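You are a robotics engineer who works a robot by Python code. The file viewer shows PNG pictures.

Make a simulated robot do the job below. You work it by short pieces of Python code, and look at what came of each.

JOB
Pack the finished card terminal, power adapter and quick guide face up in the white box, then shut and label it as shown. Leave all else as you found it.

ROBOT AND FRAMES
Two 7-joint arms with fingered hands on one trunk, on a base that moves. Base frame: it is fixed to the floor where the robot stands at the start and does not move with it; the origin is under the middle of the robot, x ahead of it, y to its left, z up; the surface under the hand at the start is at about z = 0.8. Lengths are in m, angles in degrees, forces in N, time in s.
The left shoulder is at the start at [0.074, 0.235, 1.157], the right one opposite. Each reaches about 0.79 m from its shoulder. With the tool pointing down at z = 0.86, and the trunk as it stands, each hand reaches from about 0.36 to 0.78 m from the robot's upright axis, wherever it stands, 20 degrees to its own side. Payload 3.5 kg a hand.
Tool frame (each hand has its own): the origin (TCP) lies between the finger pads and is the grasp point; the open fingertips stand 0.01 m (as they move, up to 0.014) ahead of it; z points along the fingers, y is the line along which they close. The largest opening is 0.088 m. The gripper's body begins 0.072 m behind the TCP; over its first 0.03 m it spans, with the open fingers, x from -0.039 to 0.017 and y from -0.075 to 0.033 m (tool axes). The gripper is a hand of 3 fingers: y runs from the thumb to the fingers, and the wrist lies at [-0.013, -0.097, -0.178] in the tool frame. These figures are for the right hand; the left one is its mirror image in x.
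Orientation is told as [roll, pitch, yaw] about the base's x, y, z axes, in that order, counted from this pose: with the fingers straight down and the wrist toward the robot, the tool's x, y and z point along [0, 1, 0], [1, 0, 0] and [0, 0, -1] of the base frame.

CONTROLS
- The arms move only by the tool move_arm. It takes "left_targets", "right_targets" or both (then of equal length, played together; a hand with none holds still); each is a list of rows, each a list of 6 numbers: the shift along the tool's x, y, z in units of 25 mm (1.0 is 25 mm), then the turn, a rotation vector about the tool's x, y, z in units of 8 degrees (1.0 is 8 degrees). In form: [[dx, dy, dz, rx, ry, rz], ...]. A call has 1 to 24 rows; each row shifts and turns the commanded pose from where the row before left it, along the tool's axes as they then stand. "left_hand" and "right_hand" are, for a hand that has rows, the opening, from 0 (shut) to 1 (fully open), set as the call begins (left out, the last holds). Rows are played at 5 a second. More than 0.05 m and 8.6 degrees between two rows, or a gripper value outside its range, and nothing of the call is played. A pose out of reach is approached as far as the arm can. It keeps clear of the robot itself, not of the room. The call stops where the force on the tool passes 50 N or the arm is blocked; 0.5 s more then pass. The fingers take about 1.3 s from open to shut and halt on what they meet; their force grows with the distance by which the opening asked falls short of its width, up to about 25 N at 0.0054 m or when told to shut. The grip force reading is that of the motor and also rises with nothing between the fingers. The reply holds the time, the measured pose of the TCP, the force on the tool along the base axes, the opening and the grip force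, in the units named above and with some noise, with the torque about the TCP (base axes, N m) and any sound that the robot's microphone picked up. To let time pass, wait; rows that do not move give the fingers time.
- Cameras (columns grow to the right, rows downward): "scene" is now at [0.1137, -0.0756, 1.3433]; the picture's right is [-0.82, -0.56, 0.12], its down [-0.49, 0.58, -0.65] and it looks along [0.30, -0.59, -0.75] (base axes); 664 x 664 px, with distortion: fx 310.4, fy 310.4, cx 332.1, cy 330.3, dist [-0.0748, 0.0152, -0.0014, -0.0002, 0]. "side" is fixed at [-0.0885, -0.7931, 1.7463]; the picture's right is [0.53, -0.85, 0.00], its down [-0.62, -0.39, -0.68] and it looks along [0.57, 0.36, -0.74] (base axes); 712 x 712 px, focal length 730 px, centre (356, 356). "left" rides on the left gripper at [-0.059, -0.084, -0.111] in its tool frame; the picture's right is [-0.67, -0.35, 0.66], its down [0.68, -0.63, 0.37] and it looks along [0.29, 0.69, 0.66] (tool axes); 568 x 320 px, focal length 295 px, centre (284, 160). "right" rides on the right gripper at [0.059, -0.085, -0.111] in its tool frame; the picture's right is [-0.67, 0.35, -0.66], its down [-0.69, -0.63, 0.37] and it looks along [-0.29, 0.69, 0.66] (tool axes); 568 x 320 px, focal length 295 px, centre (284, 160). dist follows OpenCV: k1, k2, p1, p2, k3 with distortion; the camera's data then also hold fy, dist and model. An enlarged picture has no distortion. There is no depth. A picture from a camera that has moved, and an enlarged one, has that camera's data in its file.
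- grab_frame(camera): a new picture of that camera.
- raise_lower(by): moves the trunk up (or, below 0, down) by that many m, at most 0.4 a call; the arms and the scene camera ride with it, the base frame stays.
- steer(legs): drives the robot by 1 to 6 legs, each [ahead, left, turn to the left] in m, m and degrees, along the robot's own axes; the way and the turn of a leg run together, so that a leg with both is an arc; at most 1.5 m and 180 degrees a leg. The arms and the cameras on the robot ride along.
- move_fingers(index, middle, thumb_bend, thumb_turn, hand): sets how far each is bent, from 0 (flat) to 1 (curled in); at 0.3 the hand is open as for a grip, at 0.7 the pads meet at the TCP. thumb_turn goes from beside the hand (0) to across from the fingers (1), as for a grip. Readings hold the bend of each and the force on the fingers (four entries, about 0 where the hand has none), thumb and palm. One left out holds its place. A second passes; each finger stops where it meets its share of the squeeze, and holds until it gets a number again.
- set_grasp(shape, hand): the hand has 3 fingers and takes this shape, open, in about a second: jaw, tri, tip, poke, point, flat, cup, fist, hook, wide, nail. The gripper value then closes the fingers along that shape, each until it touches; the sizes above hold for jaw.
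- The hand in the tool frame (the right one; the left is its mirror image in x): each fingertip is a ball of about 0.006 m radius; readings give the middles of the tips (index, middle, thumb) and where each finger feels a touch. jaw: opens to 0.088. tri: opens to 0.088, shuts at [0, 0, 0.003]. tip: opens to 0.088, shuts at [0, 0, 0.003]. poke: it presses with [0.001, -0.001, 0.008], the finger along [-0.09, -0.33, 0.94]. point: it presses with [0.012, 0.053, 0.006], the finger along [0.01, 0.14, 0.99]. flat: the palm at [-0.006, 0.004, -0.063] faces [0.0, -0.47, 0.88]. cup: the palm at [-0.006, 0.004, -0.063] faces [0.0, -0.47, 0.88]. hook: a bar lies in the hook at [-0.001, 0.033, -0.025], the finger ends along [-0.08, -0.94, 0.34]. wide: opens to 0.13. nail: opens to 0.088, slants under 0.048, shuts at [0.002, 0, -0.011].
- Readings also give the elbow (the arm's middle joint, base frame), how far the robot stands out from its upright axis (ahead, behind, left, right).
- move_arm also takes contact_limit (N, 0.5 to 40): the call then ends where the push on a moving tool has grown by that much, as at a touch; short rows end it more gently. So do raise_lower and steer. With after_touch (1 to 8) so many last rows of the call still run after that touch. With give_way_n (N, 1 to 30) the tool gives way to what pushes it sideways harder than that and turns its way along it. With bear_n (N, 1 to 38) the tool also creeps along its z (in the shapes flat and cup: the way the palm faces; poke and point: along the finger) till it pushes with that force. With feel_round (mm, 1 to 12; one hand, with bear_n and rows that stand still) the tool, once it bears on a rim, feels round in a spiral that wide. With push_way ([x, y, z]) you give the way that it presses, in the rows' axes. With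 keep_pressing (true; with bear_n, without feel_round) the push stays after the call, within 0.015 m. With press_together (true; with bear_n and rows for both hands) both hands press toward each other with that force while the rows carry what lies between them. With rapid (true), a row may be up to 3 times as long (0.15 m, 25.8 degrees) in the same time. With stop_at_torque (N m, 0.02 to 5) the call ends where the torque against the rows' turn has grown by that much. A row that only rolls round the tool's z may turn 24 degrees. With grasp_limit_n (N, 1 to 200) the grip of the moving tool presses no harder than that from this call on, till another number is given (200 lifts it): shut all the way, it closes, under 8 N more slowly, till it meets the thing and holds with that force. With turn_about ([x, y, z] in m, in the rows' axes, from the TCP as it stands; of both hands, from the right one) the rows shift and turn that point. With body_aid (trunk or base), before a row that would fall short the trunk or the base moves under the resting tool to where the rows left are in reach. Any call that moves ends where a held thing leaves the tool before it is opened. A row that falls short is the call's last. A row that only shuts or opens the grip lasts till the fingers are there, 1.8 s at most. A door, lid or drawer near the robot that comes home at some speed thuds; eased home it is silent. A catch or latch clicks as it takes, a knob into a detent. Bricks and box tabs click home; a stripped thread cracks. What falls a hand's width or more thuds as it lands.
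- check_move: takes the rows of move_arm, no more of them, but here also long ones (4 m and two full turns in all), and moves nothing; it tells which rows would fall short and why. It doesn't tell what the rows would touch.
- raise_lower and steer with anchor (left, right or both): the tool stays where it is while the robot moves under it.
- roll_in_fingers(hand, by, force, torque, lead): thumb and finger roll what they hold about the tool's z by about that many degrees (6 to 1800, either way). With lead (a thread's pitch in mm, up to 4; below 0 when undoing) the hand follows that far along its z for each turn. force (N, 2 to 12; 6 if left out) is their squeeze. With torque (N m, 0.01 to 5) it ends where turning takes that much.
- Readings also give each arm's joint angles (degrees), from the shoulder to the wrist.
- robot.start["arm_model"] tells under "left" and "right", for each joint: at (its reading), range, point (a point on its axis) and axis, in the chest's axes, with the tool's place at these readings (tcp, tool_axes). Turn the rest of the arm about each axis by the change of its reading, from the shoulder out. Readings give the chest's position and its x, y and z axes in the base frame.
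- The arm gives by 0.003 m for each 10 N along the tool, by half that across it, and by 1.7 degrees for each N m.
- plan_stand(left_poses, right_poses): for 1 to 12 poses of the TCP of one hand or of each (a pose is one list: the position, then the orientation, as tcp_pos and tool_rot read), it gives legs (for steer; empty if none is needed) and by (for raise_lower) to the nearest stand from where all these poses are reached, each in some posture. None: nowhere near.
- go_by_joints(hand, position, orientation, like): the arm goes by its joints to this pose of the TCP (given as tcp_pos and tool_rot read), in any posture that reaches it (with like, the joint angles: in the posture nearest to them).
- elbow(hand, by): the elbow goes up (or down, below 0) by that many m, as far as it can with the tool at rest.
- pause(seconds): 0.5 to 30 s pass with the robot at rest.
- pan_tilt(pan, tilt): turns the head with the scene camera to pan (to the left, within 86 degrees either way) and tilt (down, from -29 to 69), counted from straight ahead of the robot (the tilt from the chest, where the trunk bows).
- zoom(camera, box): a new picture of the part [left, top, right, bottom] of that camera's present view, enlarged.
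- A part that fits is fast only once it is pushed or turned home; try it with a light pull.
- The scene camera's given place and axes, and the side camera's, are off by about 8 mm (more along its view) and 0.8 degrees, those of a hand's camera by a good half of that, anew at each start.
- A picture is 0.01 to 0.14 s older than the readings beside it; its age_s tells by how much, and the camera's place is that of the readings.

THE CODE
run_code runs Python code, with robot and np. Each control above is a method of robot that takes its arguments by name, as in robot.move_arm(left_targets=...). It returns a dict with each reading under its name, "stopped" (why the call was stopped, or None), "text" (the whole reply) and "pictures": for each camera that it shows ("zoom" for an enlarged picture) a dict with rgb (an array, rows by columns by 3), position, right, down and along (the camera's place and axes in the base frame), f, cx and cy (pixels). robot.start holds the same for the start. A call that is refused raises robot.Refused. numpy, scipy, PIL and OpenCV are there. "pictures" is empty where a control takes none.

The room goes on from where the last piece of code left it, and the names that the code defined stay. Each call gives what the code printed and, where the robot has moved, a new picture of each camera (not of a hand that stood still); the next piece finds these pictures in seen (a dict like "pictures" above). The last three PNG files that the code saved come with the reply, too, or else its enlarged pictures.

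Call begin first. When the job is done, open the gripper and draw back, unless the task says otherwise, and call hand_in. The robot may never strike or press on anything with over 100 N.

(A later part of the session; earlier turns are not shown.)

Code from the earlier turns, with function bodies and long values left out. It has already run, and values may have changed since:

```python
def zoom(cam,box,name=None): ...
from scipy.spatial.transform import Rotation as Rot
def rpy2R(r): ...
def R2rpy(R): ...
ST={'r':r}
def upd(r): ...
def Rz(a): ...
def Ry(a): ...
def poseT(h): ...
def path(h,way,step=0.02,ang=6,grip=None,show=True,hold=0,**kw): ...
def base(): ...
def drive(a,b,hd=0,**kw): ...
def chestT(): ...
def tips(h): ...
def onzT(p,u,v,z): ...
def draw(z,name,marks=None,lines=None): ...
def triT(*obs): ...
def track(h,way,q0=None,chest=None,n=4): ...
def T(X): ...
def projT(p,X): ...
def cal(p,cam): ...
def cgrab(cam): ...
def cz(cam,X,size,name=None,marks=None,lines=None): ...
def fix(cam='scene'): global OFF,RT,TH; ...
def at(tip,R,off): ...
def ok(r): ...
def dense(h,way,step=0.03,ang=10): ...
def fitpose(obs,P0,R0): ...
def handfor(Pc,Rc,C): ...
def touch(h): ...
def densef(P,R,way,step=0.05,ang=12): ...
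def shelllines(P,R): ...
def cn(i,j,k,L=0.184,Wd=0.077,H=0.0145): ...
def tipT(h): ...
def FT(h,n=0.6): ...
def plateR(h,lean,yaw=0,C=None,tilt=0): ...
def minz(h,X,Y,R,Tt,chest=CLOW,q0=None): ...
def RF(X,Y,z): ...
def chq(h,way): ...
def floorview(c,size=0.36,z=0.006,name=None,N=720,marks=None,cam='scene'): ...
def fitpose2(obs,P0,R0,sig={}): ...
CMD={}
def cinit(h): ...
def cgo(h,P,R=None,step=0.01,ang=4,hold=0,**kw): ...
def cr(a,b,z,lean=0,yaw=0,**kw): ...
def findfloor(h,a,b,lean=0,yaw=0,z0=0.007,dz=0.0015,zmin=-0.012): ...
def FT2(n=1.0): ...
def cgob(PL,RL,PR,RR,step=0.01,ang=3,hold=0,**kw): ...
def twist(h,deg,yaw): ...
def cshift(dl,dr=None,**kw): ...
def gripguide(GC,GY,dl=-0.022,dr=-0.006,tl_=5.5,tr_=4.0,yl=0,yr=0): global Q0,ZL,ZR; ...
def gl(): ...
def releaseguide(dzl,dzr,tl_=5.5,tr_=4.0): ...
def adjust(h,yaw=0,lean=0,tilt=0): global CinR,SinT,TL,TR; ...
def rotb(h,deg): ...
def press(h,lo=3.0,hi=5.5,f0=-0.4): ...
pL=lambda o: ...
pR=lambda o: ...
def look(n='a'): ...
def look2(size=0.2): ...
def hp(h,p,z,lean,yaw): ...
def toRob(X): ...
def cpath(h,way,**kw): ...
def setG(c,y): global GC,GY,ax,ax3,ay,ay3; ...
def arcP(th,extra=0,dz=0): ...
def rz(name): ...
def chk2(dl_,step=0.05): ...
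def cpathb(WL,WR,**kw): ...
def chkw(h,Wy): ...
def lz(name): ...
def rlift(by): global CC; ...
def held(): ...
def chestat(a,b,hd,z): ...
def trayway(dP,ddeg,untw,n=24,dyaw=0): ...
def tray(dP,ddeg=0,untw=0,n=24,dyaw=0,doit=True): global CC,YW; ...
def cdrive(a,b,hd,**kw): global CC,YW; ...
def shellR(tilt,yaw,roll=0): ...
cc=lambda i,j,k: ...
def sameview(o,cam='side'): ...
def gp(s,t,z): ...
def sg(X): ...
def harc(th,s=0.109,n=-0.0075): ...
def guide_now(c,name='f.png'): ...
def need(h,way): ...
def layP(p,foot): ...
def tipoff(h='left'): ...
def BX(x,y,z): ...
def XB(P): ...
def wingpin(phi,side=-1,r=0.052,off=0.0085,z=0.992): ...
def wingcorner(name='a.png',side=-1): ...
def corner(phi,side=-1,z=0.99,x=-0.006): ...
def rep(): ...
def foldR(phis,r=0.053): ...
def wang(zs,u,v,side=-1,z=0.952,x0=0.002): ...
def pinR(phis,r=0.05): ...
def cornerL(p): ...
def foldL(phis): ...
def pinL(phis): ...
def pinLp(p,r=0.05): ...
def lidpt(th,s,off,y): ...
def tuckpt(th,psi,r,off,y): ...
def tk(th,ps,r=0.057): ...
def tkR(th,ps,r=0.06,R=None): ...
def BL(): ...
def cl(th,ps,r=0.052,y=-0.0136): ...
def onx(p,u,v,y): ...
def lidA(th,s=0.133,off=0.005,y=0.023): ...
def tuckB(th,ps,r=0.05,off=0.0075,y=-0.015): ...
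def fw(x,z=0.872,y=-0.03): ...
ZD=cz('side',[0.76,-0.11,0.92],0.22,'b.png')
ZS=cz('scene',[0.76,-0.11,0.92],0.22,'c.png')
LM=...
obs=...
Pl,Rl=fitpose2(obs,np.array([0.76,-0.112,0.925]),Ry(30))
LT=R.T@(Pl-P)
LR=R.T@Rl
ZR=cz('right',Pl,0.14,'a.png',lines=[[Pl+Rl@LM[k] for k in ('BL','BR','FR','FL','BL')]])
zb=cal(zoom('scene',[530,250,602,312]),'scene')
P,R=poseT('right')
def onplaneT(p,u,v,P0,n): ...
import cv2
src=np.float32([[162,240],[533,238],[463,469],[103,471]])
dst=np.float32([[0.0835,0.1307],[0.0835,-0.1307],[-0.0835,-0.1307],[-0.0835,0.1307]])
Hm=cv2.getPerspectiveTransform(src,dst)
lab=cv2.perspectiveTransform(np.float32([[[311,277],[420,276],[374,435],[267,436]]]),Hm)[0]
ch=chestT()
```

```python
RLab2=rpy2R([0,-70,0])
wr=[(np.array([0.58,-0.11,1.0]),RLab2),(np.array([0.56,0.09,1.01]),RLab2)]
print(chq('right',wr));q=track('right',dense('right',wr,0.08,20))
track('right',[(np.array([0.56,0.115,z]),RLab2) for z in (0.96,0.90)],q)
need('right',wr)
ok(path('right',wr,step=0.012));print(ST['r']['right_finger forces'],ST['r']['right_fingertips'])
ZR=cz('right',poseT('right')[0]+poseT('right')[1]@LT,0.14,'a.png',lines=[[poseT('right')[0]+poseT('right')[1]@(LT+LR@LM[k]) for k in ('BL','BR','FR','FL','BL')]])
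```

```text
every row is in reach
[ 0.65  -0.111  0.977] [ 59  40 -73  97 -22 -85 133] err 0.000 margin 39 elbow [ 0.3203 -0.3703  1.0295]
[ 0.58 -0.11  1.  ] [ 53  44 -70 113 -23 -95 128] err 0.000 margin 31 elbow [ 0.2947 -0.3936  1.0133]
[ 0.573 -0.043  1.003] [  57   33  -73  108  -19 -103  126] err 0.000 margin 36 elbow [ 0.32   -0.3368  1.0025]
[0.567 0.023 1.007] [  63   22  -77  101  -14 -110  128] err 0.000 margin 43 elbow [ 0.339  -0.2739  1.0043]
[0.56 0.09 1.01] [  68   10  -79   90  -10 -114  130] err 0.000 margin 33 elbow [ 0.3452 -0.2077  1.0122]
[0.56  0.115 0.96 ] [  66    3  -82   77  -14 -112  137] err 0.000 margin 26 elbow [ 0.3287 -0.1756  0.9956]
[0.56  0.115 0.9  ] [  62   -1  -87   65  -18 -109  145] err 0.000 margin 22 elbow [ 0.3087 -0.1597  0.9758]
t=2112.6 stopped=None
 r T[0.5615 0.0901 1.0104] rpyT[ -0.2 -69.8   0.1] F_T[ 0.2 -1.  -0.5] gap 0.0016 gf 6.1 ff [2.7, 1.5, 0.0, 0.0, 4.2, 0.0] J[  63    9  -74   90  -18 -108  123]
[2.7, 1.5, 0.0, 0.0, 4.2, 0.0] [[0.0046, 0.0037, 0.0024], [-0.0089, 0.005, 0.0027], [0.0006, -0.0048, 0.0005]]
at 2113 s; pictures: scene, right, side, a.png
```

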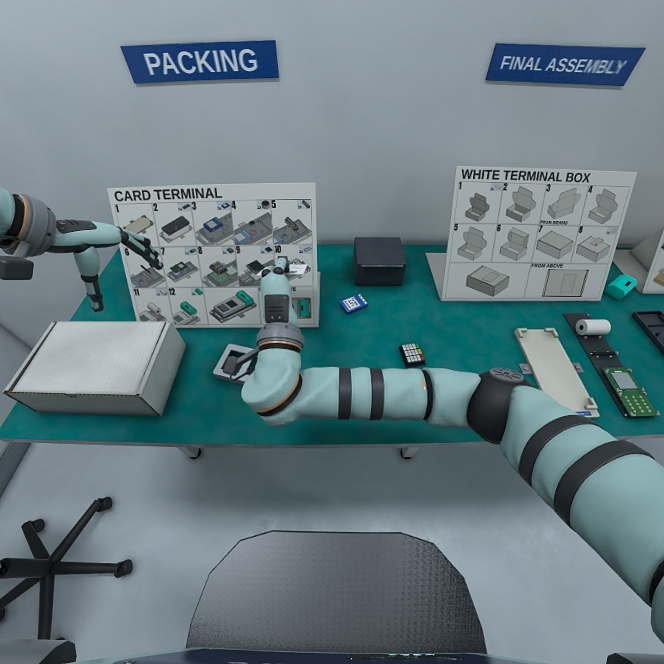

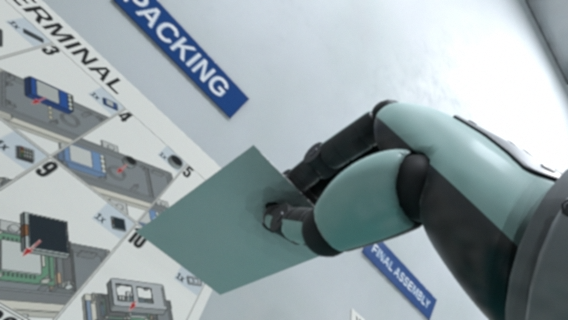

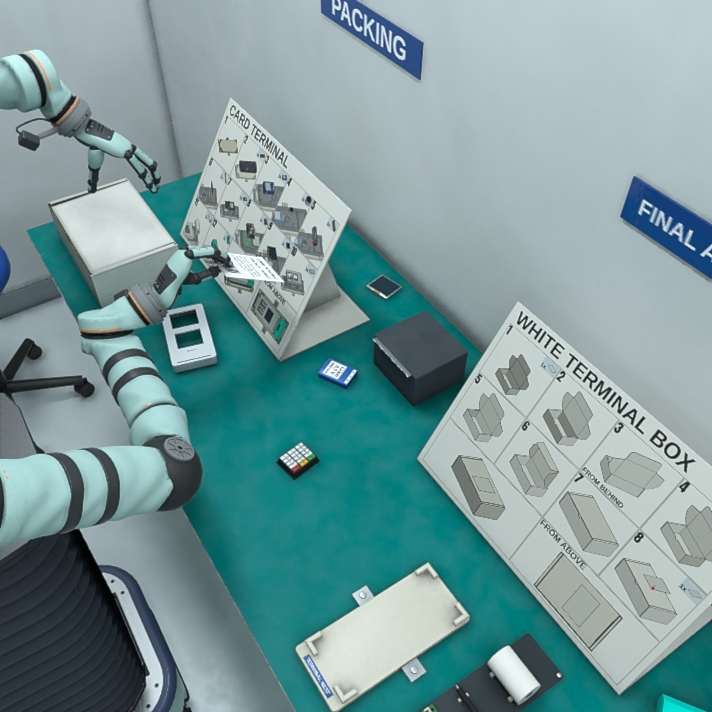

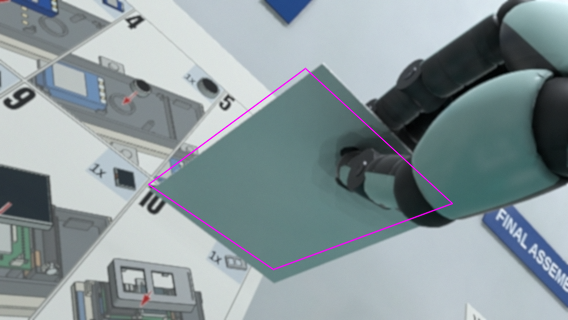

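```python
r=drive(-0.095,0.33,0);fix();print(base(),poseT('right')[0],ST['r']['right_finger forces'])
P,R=poseT('right')
ZS=cz('scene',[0.48,0.46,0.93],0.34,'a.png');ZD=cz('side',[0.48,0.44,0.94],0.34,'b.png')
ZR=cz('right',P+R@LT,0.14,'c.png')
```

```text
base (array([-0.0973,  0.3255]), np.float64(-0.5120253319788439)) [0.551, 0.264, 0.597, 0.299]
t=2115.3 stopped=None
 l T[0.3671 0.6253 1.0582] rpyT[ -0.1   0.  -30.1] F_T[ 0.2 -0.1  0.3] gap 0.0861 gf 0.1 ff [0.1, 0.0, 0.0, 0.1, 0.0, 0.1] J[ 41  87 -17 119 112 -79  36]
 r T[0.4432 0.4208 1.0101] rpyT[ -0.3 -69.7   0.8] F_T[ 0.4  0.8 -1. ] gap 0.0016 gf 6.4 ff [2.9, 1.5, 0.1, 0.0, 4.2, 0.0] J[  63    9  -74   90  -18 -108  123]
world->odo shift [ 0.0015 -0.0024  0.0002] turn 0.01 n [436, 690] rms 0.2
(array([-0.0988,  0.3279]), np.float64(-0.517804833030123)) [0.4417 0.4231 1.0101] [2.9, 1.5, 0.1, 0.0, 4.2, 0.0]
at 2115 s; pictures: scene, right, left, side, a.png, b.png, c.png
```

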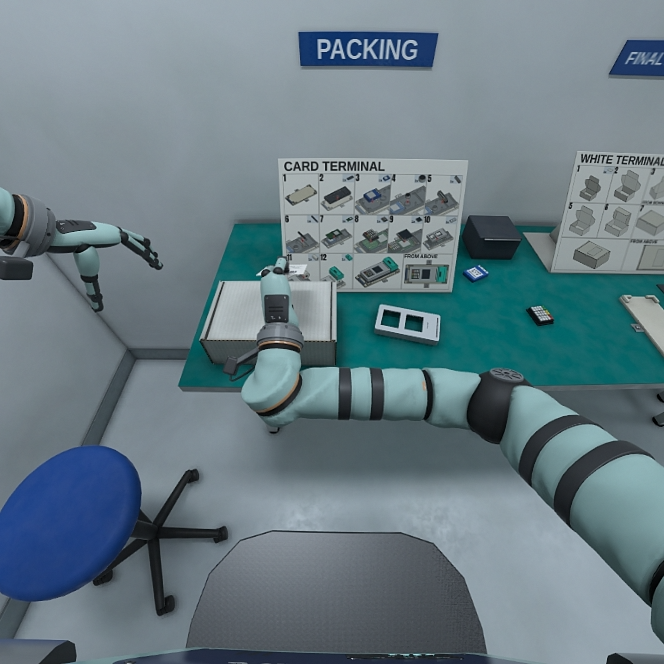

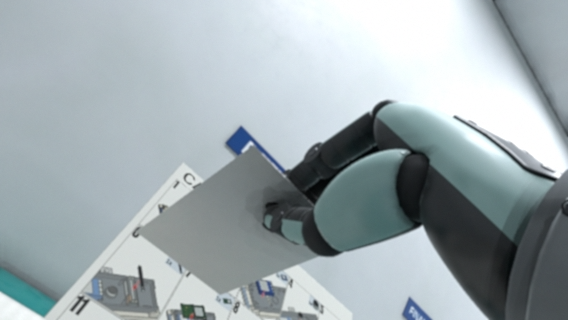

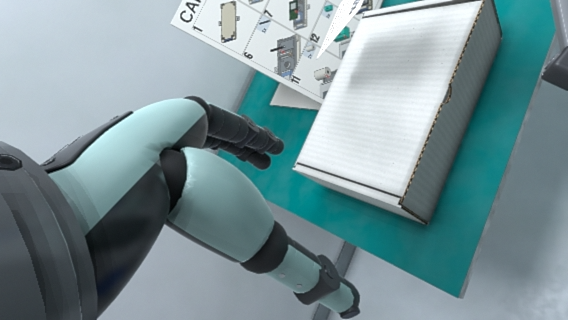

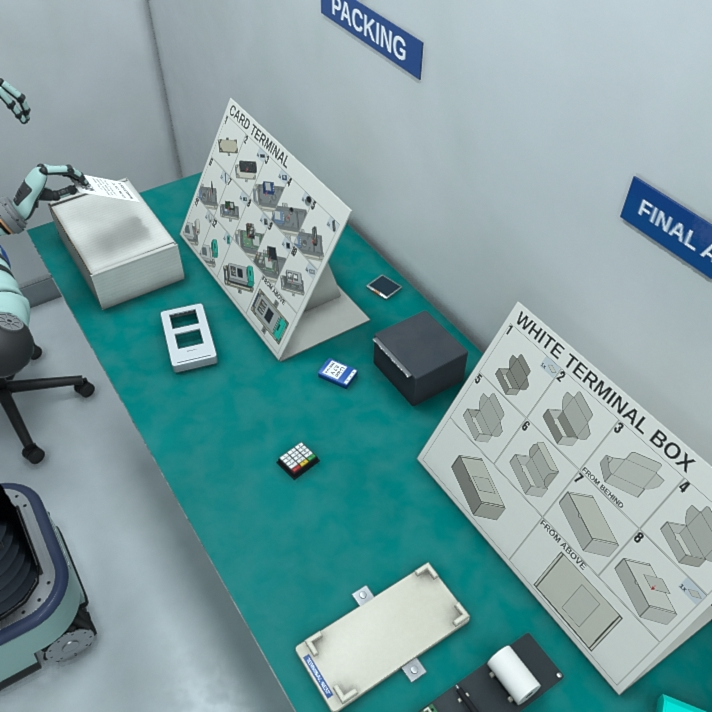

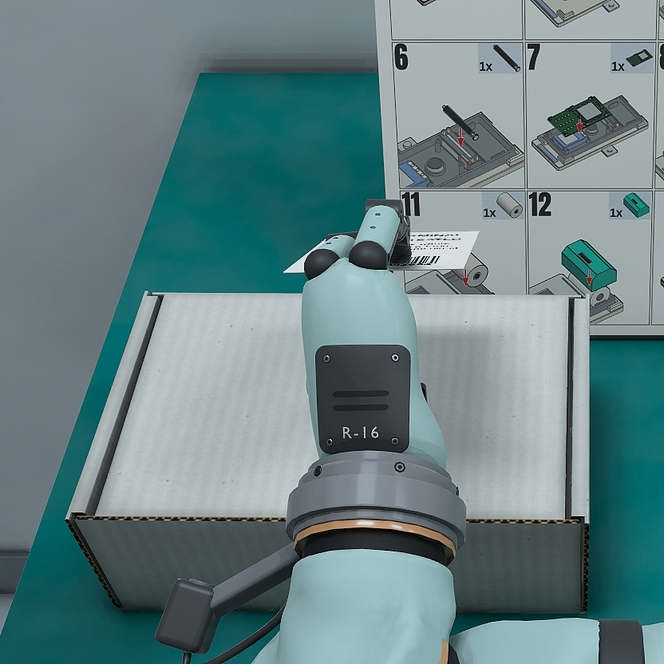

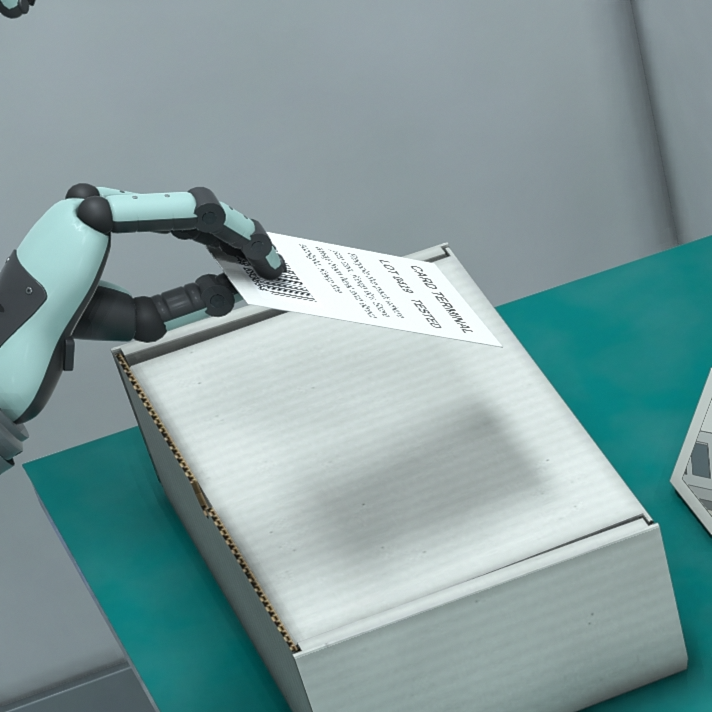

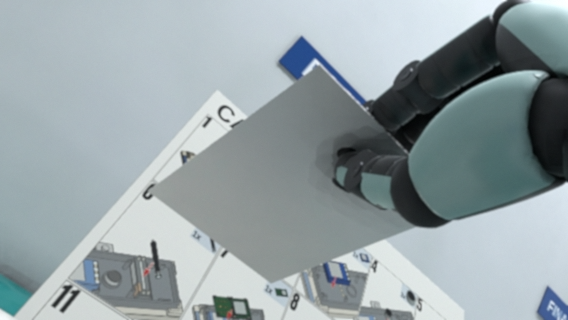

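```python
bp={'BL':((146,291),(448,243)),'BR':((587,297),(660,524)),'FL':((66,519),(112,351)),'FR':((588,524),(296,657))}
BC={}
for k,(s,d) in bp.items(): BC[k],e=triT((ZS,)+s,(ZD,)+d);print(k,BC[k],e)
BCc=np.mean(list(BC.values()),0);v=(BC['BL']+BC['FL']-BC['BR']-BC['FR']);BAn=np.degrees(np.arctan2(-v[0],v[1]));print(BCc,BAn)
obs=[(ZD,LM['BL'],np.array([433,263])),(ZD,LM['BR'],np.array([503,347])),(ZD,LM['FR'],np.array([246,304])),(ZS,LM['BR'],np.array([478,232])),(ZS,LM['FL'],np.array([284,273])),(ZS,LM['FR'],np.array([465,268]))]
Pl,Rl=fitpose2(obs,P+R@LT,R@LR)
print(Pl,Rot.from_matrix(Rl).as_euler('xyz',degrees=True))
LT=R.T@(Pl-P);LR=R.T@Rl;print(LT,[Rl.T@(t-Pl) for t in tips('right')])
for uv in ((228,305),(205,316),(160,333),(148,341),(95,338),(72,370),(50,395),(20,425),(10,465)):
    print(uv,np.round(R.T@(onplaneT(ZD,*uv,P+R@np.array([-0.004,0,0]),R[:,0])-P),4))
```

```text
BL [0.566  0.5926 0.883 ] [0.0001, 0.0001]
BR [0.5663 0.3331 0.8815] [0.0011, 0.0011]
FL [0.399 0.593 0.882] [0.0001, 0.0001]
FR [0.399  0.3319 0.8824] [0.0005, 0.0005]
[0.4826 0.4627 0.8822] 0.02731863221317982
res mm [-0.2  0.2 -0.6 -0.2  0.7  0.1  0.4 -0.2  0.1 -0.2 -0.5  0.4] cam off [ 0.4 -0.  -0.2  0.2]
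[0.4805 0.4257 0.9879] [-0.2068 31.5523  1.9772]
[ 0.0023 -0.0074  0.0441] [array([-0.0429,  0.0033,  0.0028]), array([-0.0432, -0.0102,  0.0039]), array([-0.0432, -0.0006, -0.006 ])]
(228, 305) [-0.004  -0.0144 -0.0064]
(205, 316) [-0.004  -0.0195 -0.0154]
(160, 333) [-0.004  -0.0273 -0.0332]
(148, 341) [-0.004  -0.031  -0.0378]
(95, 338) [-0.004  -0.0293 -0.0591]
(72, 370) [-0.004  -0.044  -0.0674]
(50, 395) [-0.004  -0.0556 -0.0755]
(20, 425) [-0.004  -0.0694 -0.0867]
(10, 465) [-0.004  -0.0883 -0.0899]
at 2115 s; pictures: none, as the robot has not moved
```

```python
TC=np.array([0.4815,0.4425,0.8820]);E=np.array([TC[0]+0.0572,TC[1],0.8825])
TGT=[[TC+LM[k]+[0,0,0.0005*np.sign(LM[k][0])] for k in ('BL','BR','FR','FL','BL')]]
Rh=Rz(-2.0)@Ry(-3)@R;print(R2rpy(Rh),Rot.from_matrix(Rh@LR).as_euler('xyz',degrees=True))
ET=LT+LR@np.array([0.0572,0,0])
Ph=at(E+[0,0,0.006],Rh,ET);print(Ph)
need('right',[(Ph,Rh),(Ph+[-0.01,0,-0.035],Rh)])
cinit('right')
ok(cgo('right',Ph+[0,0,0.02],Rh,step=0.008));ok(cgo('right',Ph,Rh,step=0.004,contact_limit=3))
ZS=cz('scene',[0.48,0.44,0.90],0.22,'a.png',lines=TGT);ZD=cz('side',[0.48,0.44,0.90],0.22,'b.png',lines=TGT)
```

```text
[ -0.4377 -72.6997  -1.0874] [-0.3246 28.554  -0.0818]
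[0.4485 0.4414 0.936 ]
at 2119 s; pictures: scene, right, side, a.png, b.png
```

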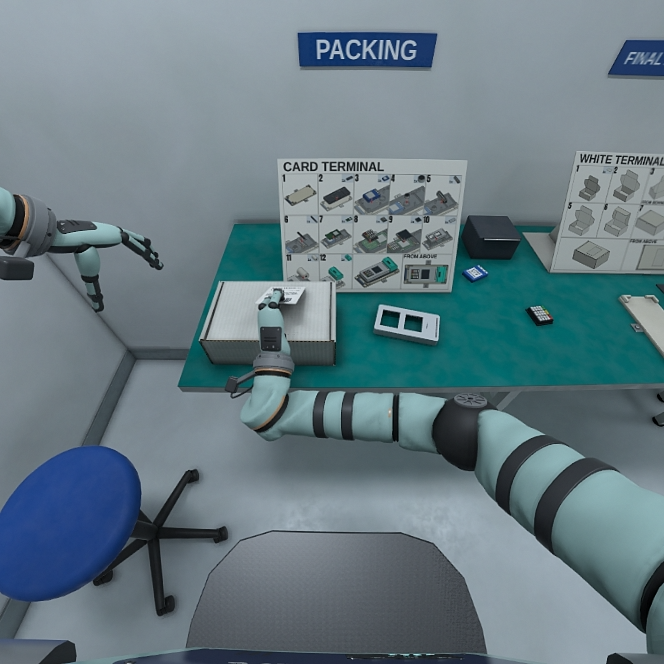

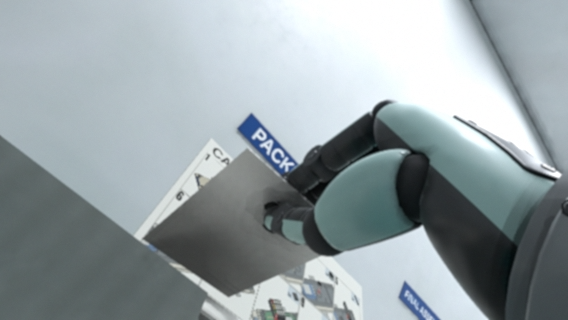

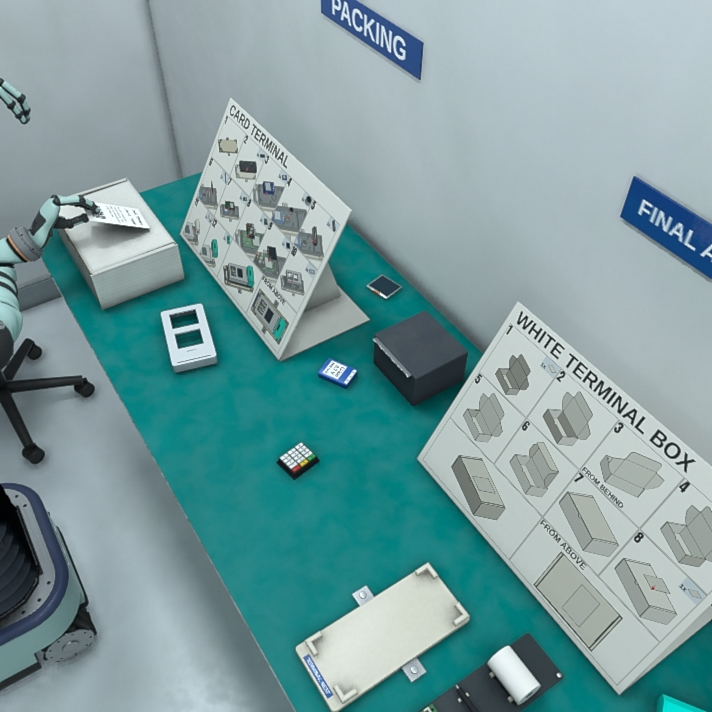

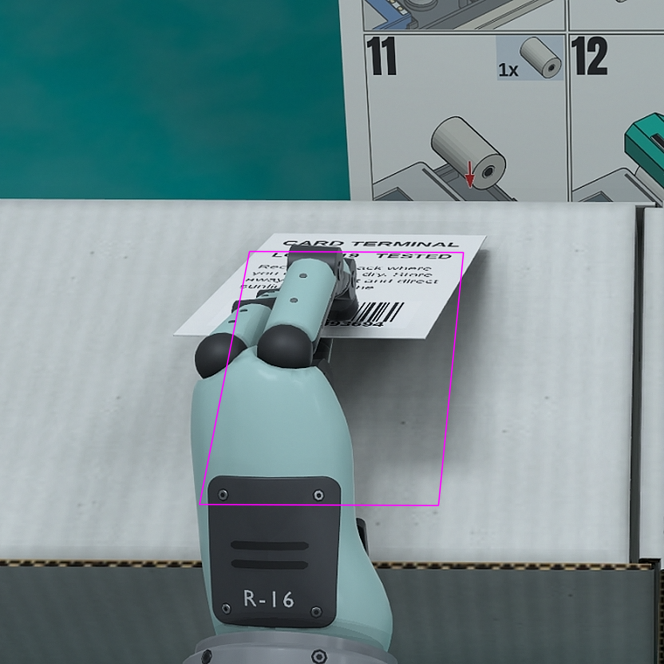

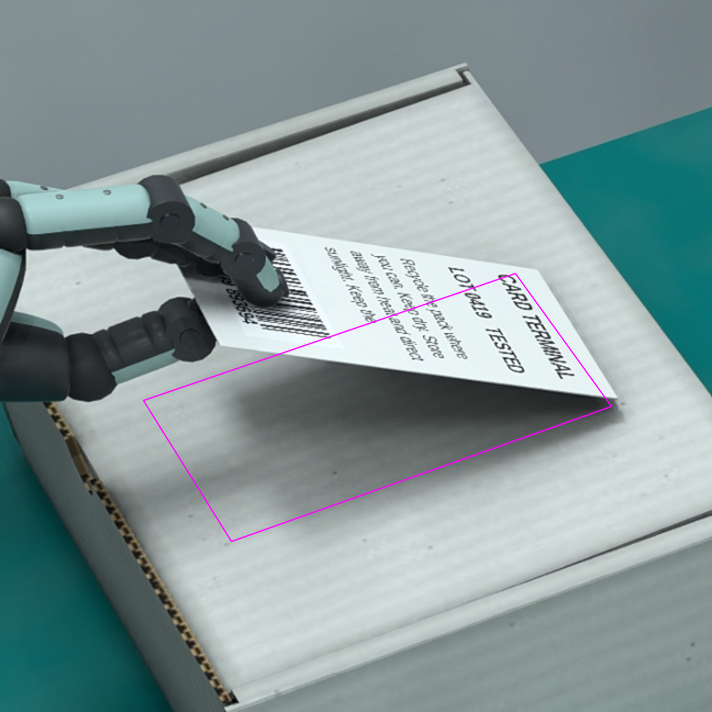

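```python
def fitlab(s,d):
    global LT,LR,Pl,Rl
    P,R=poseT('right')
    obs=[(ZS,LM[k],np.array(v)) for k,v in s.items()]+[(ZD,LM[k],np.array(v)) for k,v in d.items()]
    Pl,Rl=fitpose2(obs,P+R@LT,R@LR);LT=R.T@(Pl-P);LR=R.T@Rl
    print('centre',Pl,'euler',Rot.from_matrix(Rl).as_euler('xyz',degrees=True),'far edge',Pl+Rl@[0.0572,0,0],'tips',[np.round(Rl.T@(t-Pl),4) for t in tips('right')])
fitlab({'BL':(276,233),'BR':(487,236),'FR':(446,339),'FL':(173,335)},{'BL':(537,269),'BR':(617,399),'FR':(217,346)})
print(poseT('right')[0],R2rpy(poseT('right')[1]),ST['r']['right_fingertips'],ST['r']['right_finger forces'])
upd(robot.pause(seconds=2));print(ST['r']['right_fingertips'],ST['r']['right_finger forces'])
ZD2=cz('side',[0.48,0.44,0.90],0.22,'b.png',lines=[[Pl+Rl@LM[k] for k in ('BL','BR','FR','FL','BL')]])
```

```text
res mm [-0.1 -0.   0.7  0.  -5.   0.   1.2 -0.2 -0.6 -0.1 -0.2 -0.2  0.7  0.3] cam off [-0.3  0.5  0.9  0. ]
centre [0.4891 0.436  0.9177] euler [-2.6717 27.9283 -4.4815] far edge [0.5395 0.4321 0.8909] tips [array([-0.0395,  0.0057,  0.0021]), array([-0.0404, -0.0077,  0.0034]), array([-0.0416,  0.002 , -0.0068])]
[0.4503 0.4402 0.9358] [ -0.9    -72.8     -0.9178] [[0.0044, 0.0034, 0.0043], [-0.0089, 0.0053, 0.0032], [0.0006, -0.0048, 0.0005]] [3.4, 1.7, 0.1, 0.1, 5.0, 0.0]
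[[0.0044, 0.0034, 0.0043], [-0.0089, 0.0053, 0.0032], [-0.0003, -0.005, 0.0021]] [3.4, 1.6, 0.1, 0.0, 5.1, 0.1]
at 2121 s; pictures: scene, side, b.png
```

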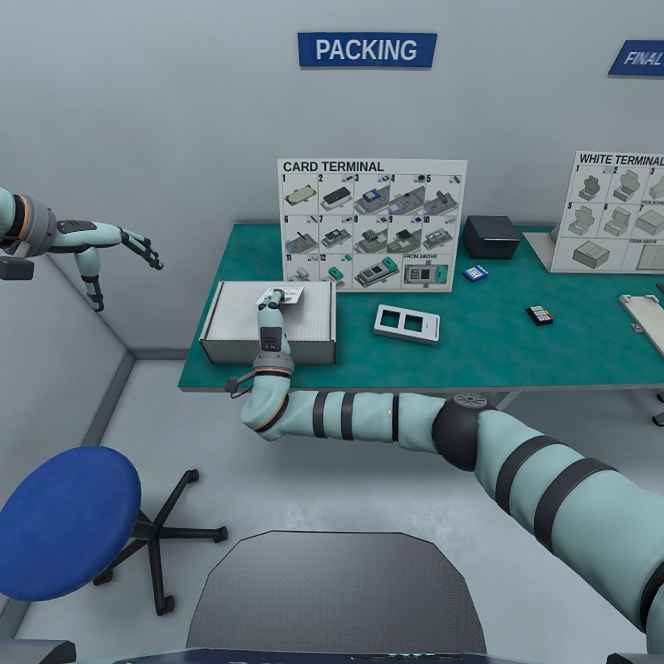

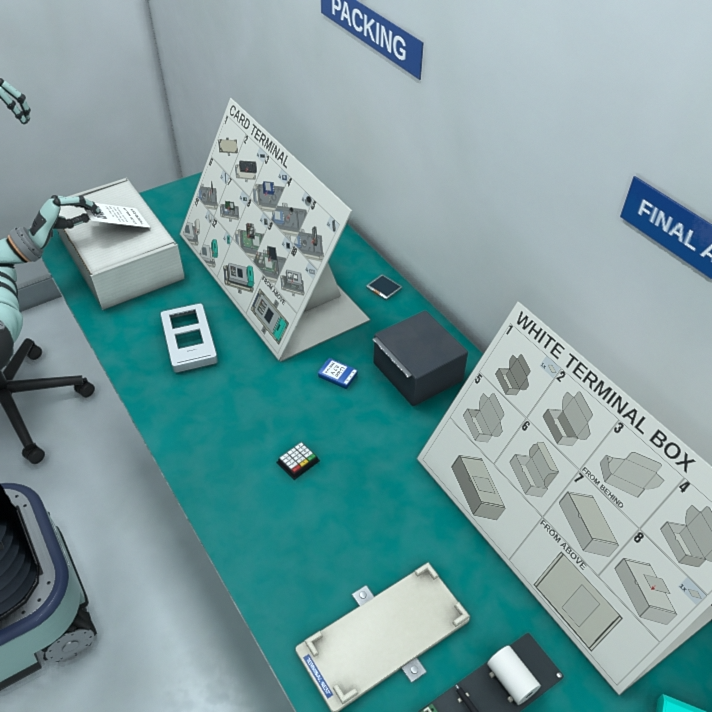

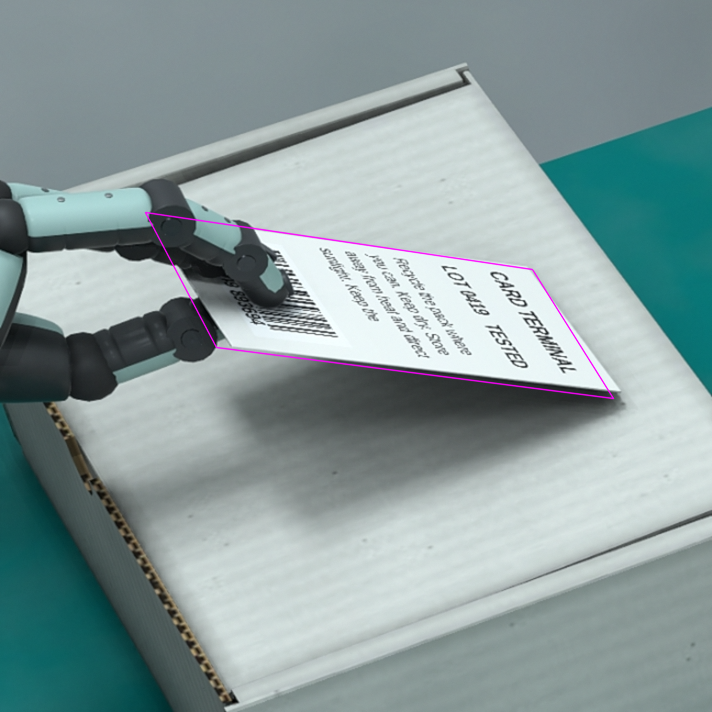

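```python
from PIL import Image
def series(cam,X,size,n=6,dt=0.5,lines=None,name='a.png'):
    ims=[];out=[]
    for i in range(n):
        z=cz(cam,X,size,'tmp.png',lines=lines);out.append(z);ims.append(np.array(Image.open('tmp.png').convert('RGB').resize((400,400))))
        upd(robot.pause(seconds=dt))
    rows=[np.hstack(ims[i:i+3]) for i in range(0,n,3)];Image.fromarray(np.vstack(rows)).save(name);return out
o=series('scene',[0.49,0.44,0.91],0.13,lines=TGT)
print(ST['r']['right_fingertips'],ST['r']['right_finger forces'])
```

```text
[[0.0044, 0.0034, 0.0043], [-0.0089, 0.0053, 0.0032], [0.0006, -0.005, 0.0009]] [3.4, 1.9, 0.0, 0.1, 5.4, 0.1]
at 2124 s; pictures: scene, side, tmp.png, a.png
```

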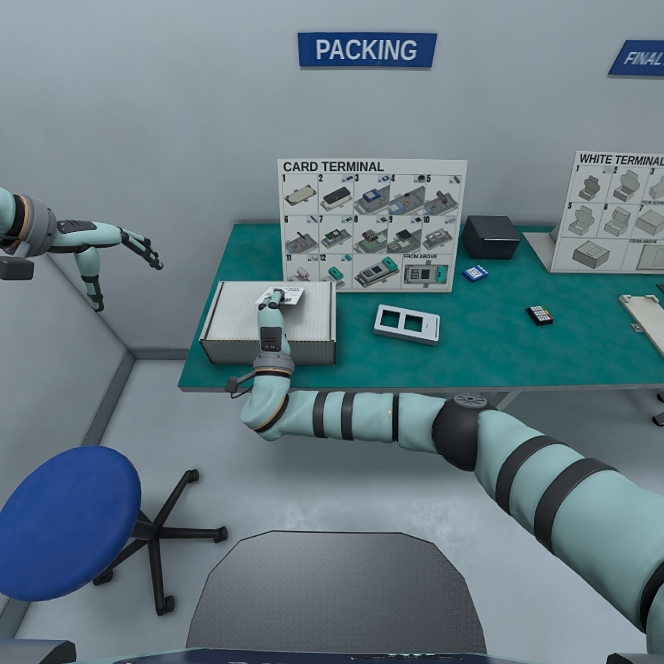

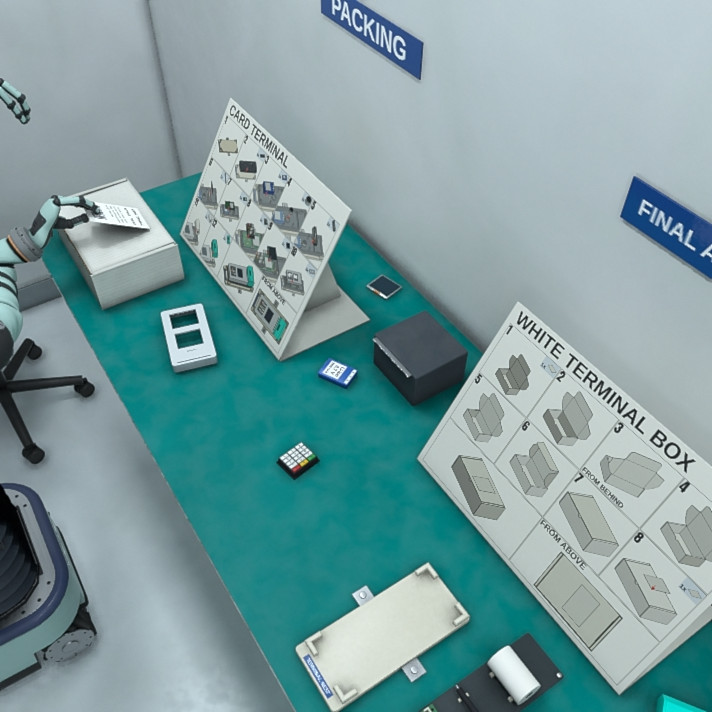

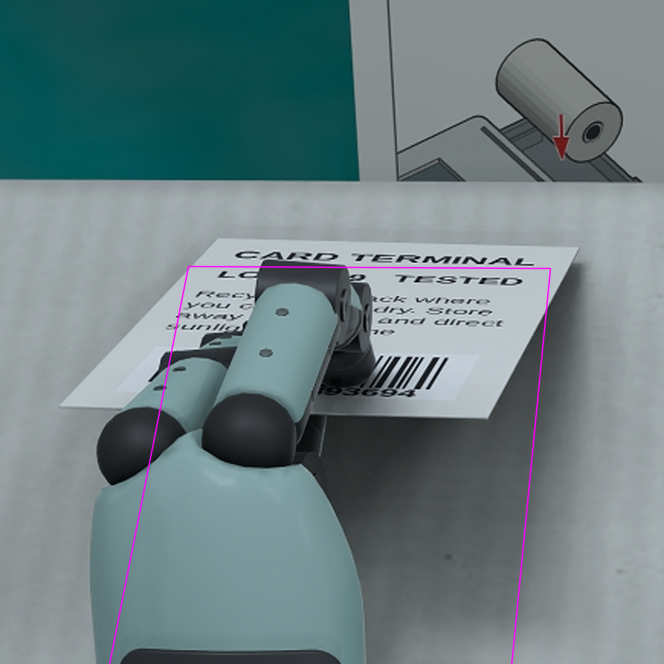

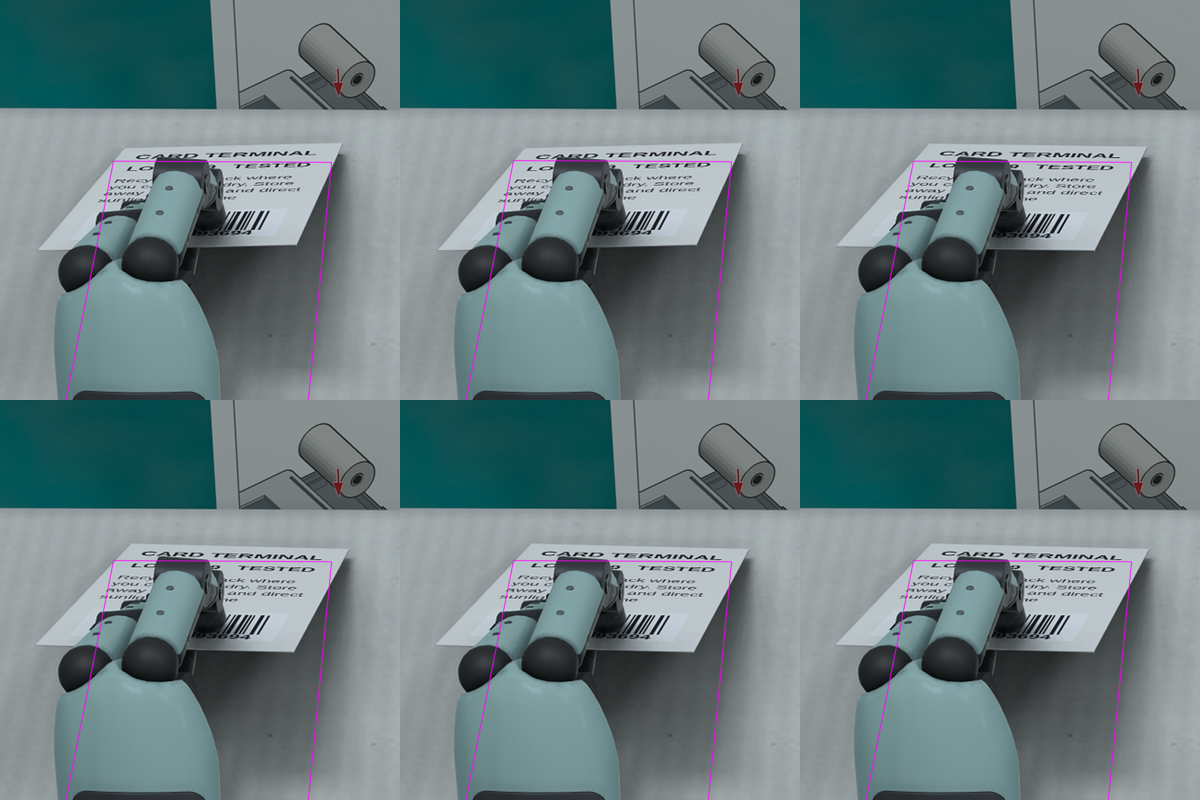

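```python
ZS=o[-1];P,R=poseT('right')
zf=0.8905;zn=zf+0.1144*np.sin(np.radians(28))
cs={'BL':onzT(ZS,217,239,zf),'BR':onzT(ZS,579,248,zf),'FR':onzT(ZS,489,417,zn),'FL':onzT(ZS,61,406,zn)};print(cs)
far=(cs['BL']+cs['BR'])/2;near=(cs['FL']+cs['FR'])/2;yw=np.degrees(np.arctan2(far[1]-near[1],far[0]-near[0]));print(far,near,yw)
Pc,Rc=CMD['right'];dR=Rz(-yw)
tgt=np.array([E[0],E[1],far[2]])
Pn=tgt+dR@(Pc-far);Rn=dR@Rc;print(Pn-Pc)
ok(cgo('right',Pn,Rn,step=0.002,ang=0.7));upd(robot.pause(seconds=1))
ZS=cz('scene',[0.48,0.44,0.90],0.18,'a.png',lines=TGT);ZD=cz('side',[0.48,0.44,0.90],0.18,'b.png',lines=TGT)
```

```text
{'BL': array([0.5386, 0.4734, 0.8905]), 'BR': array([0.5365, 0.3976, 0.8905]), 'FR': array([0.4372, 0.4031, 0.9442]), 'FL': array([0.4392, 0.4788, 0.9442])}
[0.5376 0.4355 0.8905] [0.4382 0.4409 0.9442] -3.153846159730104
[0.0009 0.0021 0.    ]
at 2127 s; pictures: scene, right, side, a.png, b.png
```

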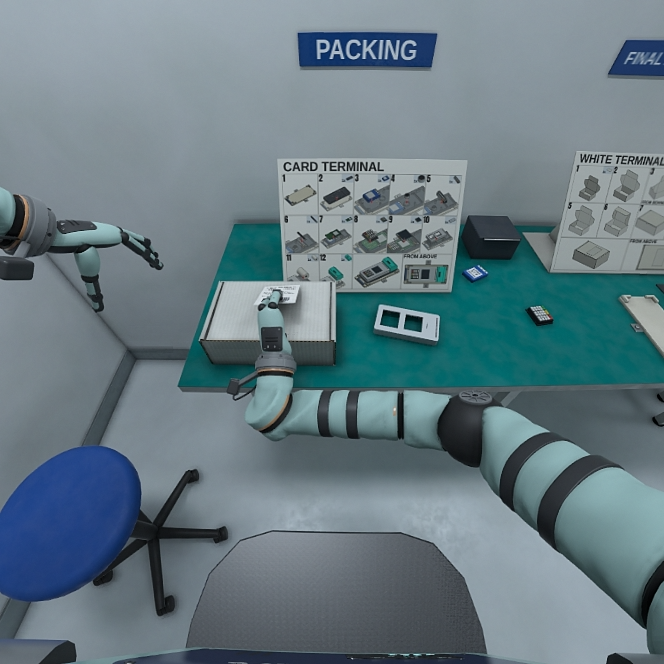

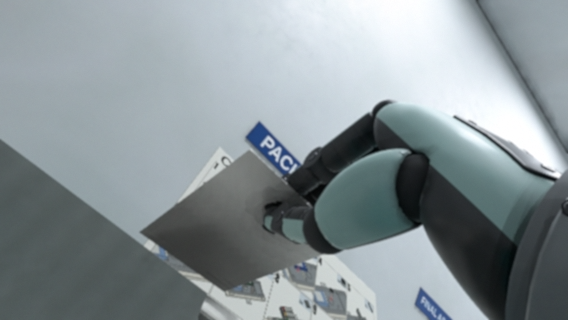

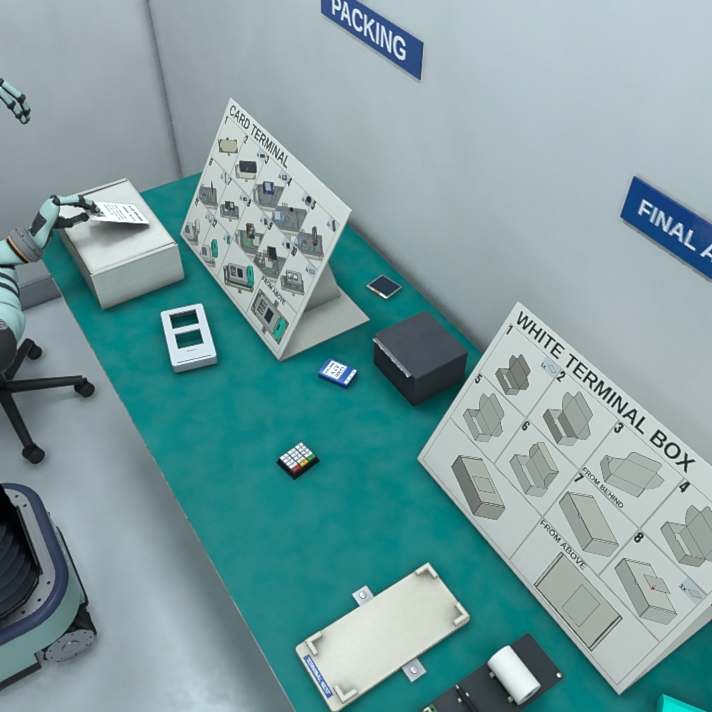

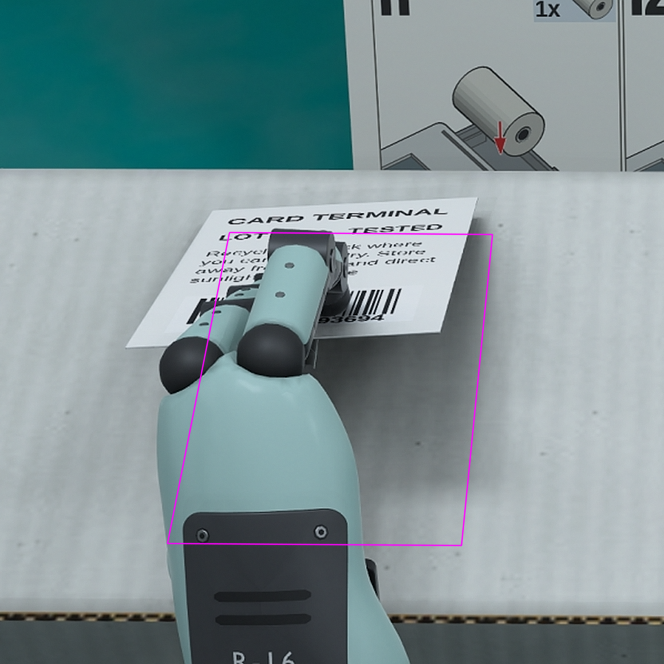

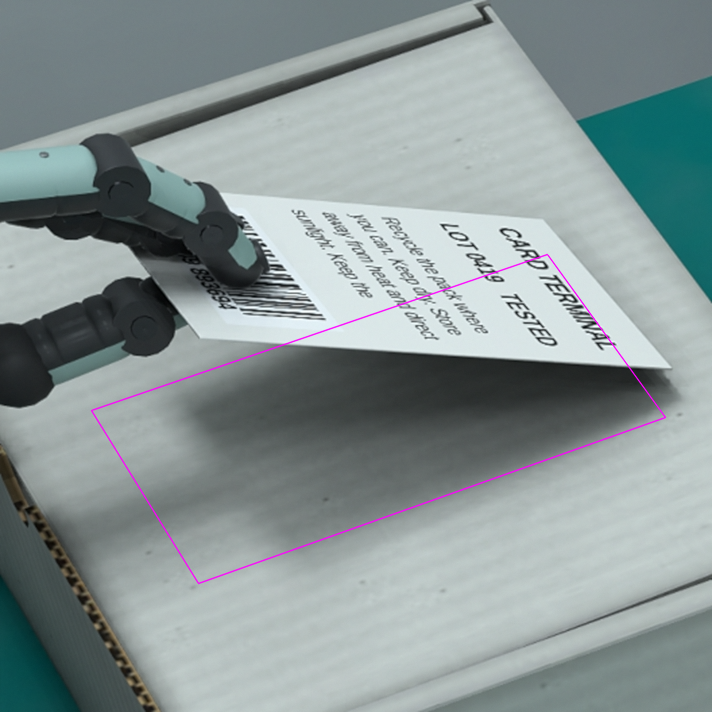

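```python
fitlab({'BL':(210,211),'BR':(477,197),'FR':(442,332),'FL':(126,347)},{'BL':(543,219),'BR':(671,369),'FR':(201,338)})
eu=Rot.from_matrix(Rl).as_euler('xyz',degrees=True);far=Pl+Rl@[0.0572,0,0]
pin=Pl+Rl@[-0.043,0,0];print('pinch',pin)
Pc,Rc=CMD['right'];dR=Rz(-eu[2]*0.55)
tilt=np.degrees(np.arcsin((pin[2]-far[2])/0.1002))
pin_t=np.array([E[0]-0.1002*np.cos(np.radians(tilt+0.5)),E[1],E[2]+0.1002*np.sin(np.radians(tilt))+0.002])
Pn=pin_t+dR@(Pc-pin);Rn=dR@Rc;print(tilt,Pn-Pc)
ok(cgo('right',Pn,Rn,step=0.002,ang=0.5));upd(robot.pause(seconds=0.5))
print(ST['r']['right_fingertips'],ST['r']['right_finger forces'])
ZS=cz('scene',[0.48,0.44,0.90],0.18,'a.png',lines=TGT);ZD=cz('side',[0.48,0.44,0.90],0.18,'b.png',lines=TGT)
```

```text
res mm [ 0.4 -0.1 -0.1  0.2 -0.4 -0.1  0.1 -0.  -0.3 -0.   0.2 -0.2  0.1  0.2] cam off [-0.1  0.3  0.3 -0. ]
centre [0.4908 0.4448 0.9168] euler [-1.9585 26.6766  1.7638] far edge [0.5419 0.4464 0.8911] tips [array([-0.0417,  0.0027,  0.0033]), array([-0.042 , -0.0102,  0.0039]), array([-0.043 , -0.0012, -0.0049])]
pinch [0.4524 0.4437 0.9361]
26.67664185199707 [-0.0028 -0.0011 -0.0066]
[[0.0044, 0.0034, 0.0043], [-0.0084, 0.0045, 0.0043], [0.0002, -0.0044, 0.0017]] [3.6, 1.6, 0.1, 0.0, 5.1, 0.0]
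at 2128 s; pictures: scene, right, side, a.png, b.png
```

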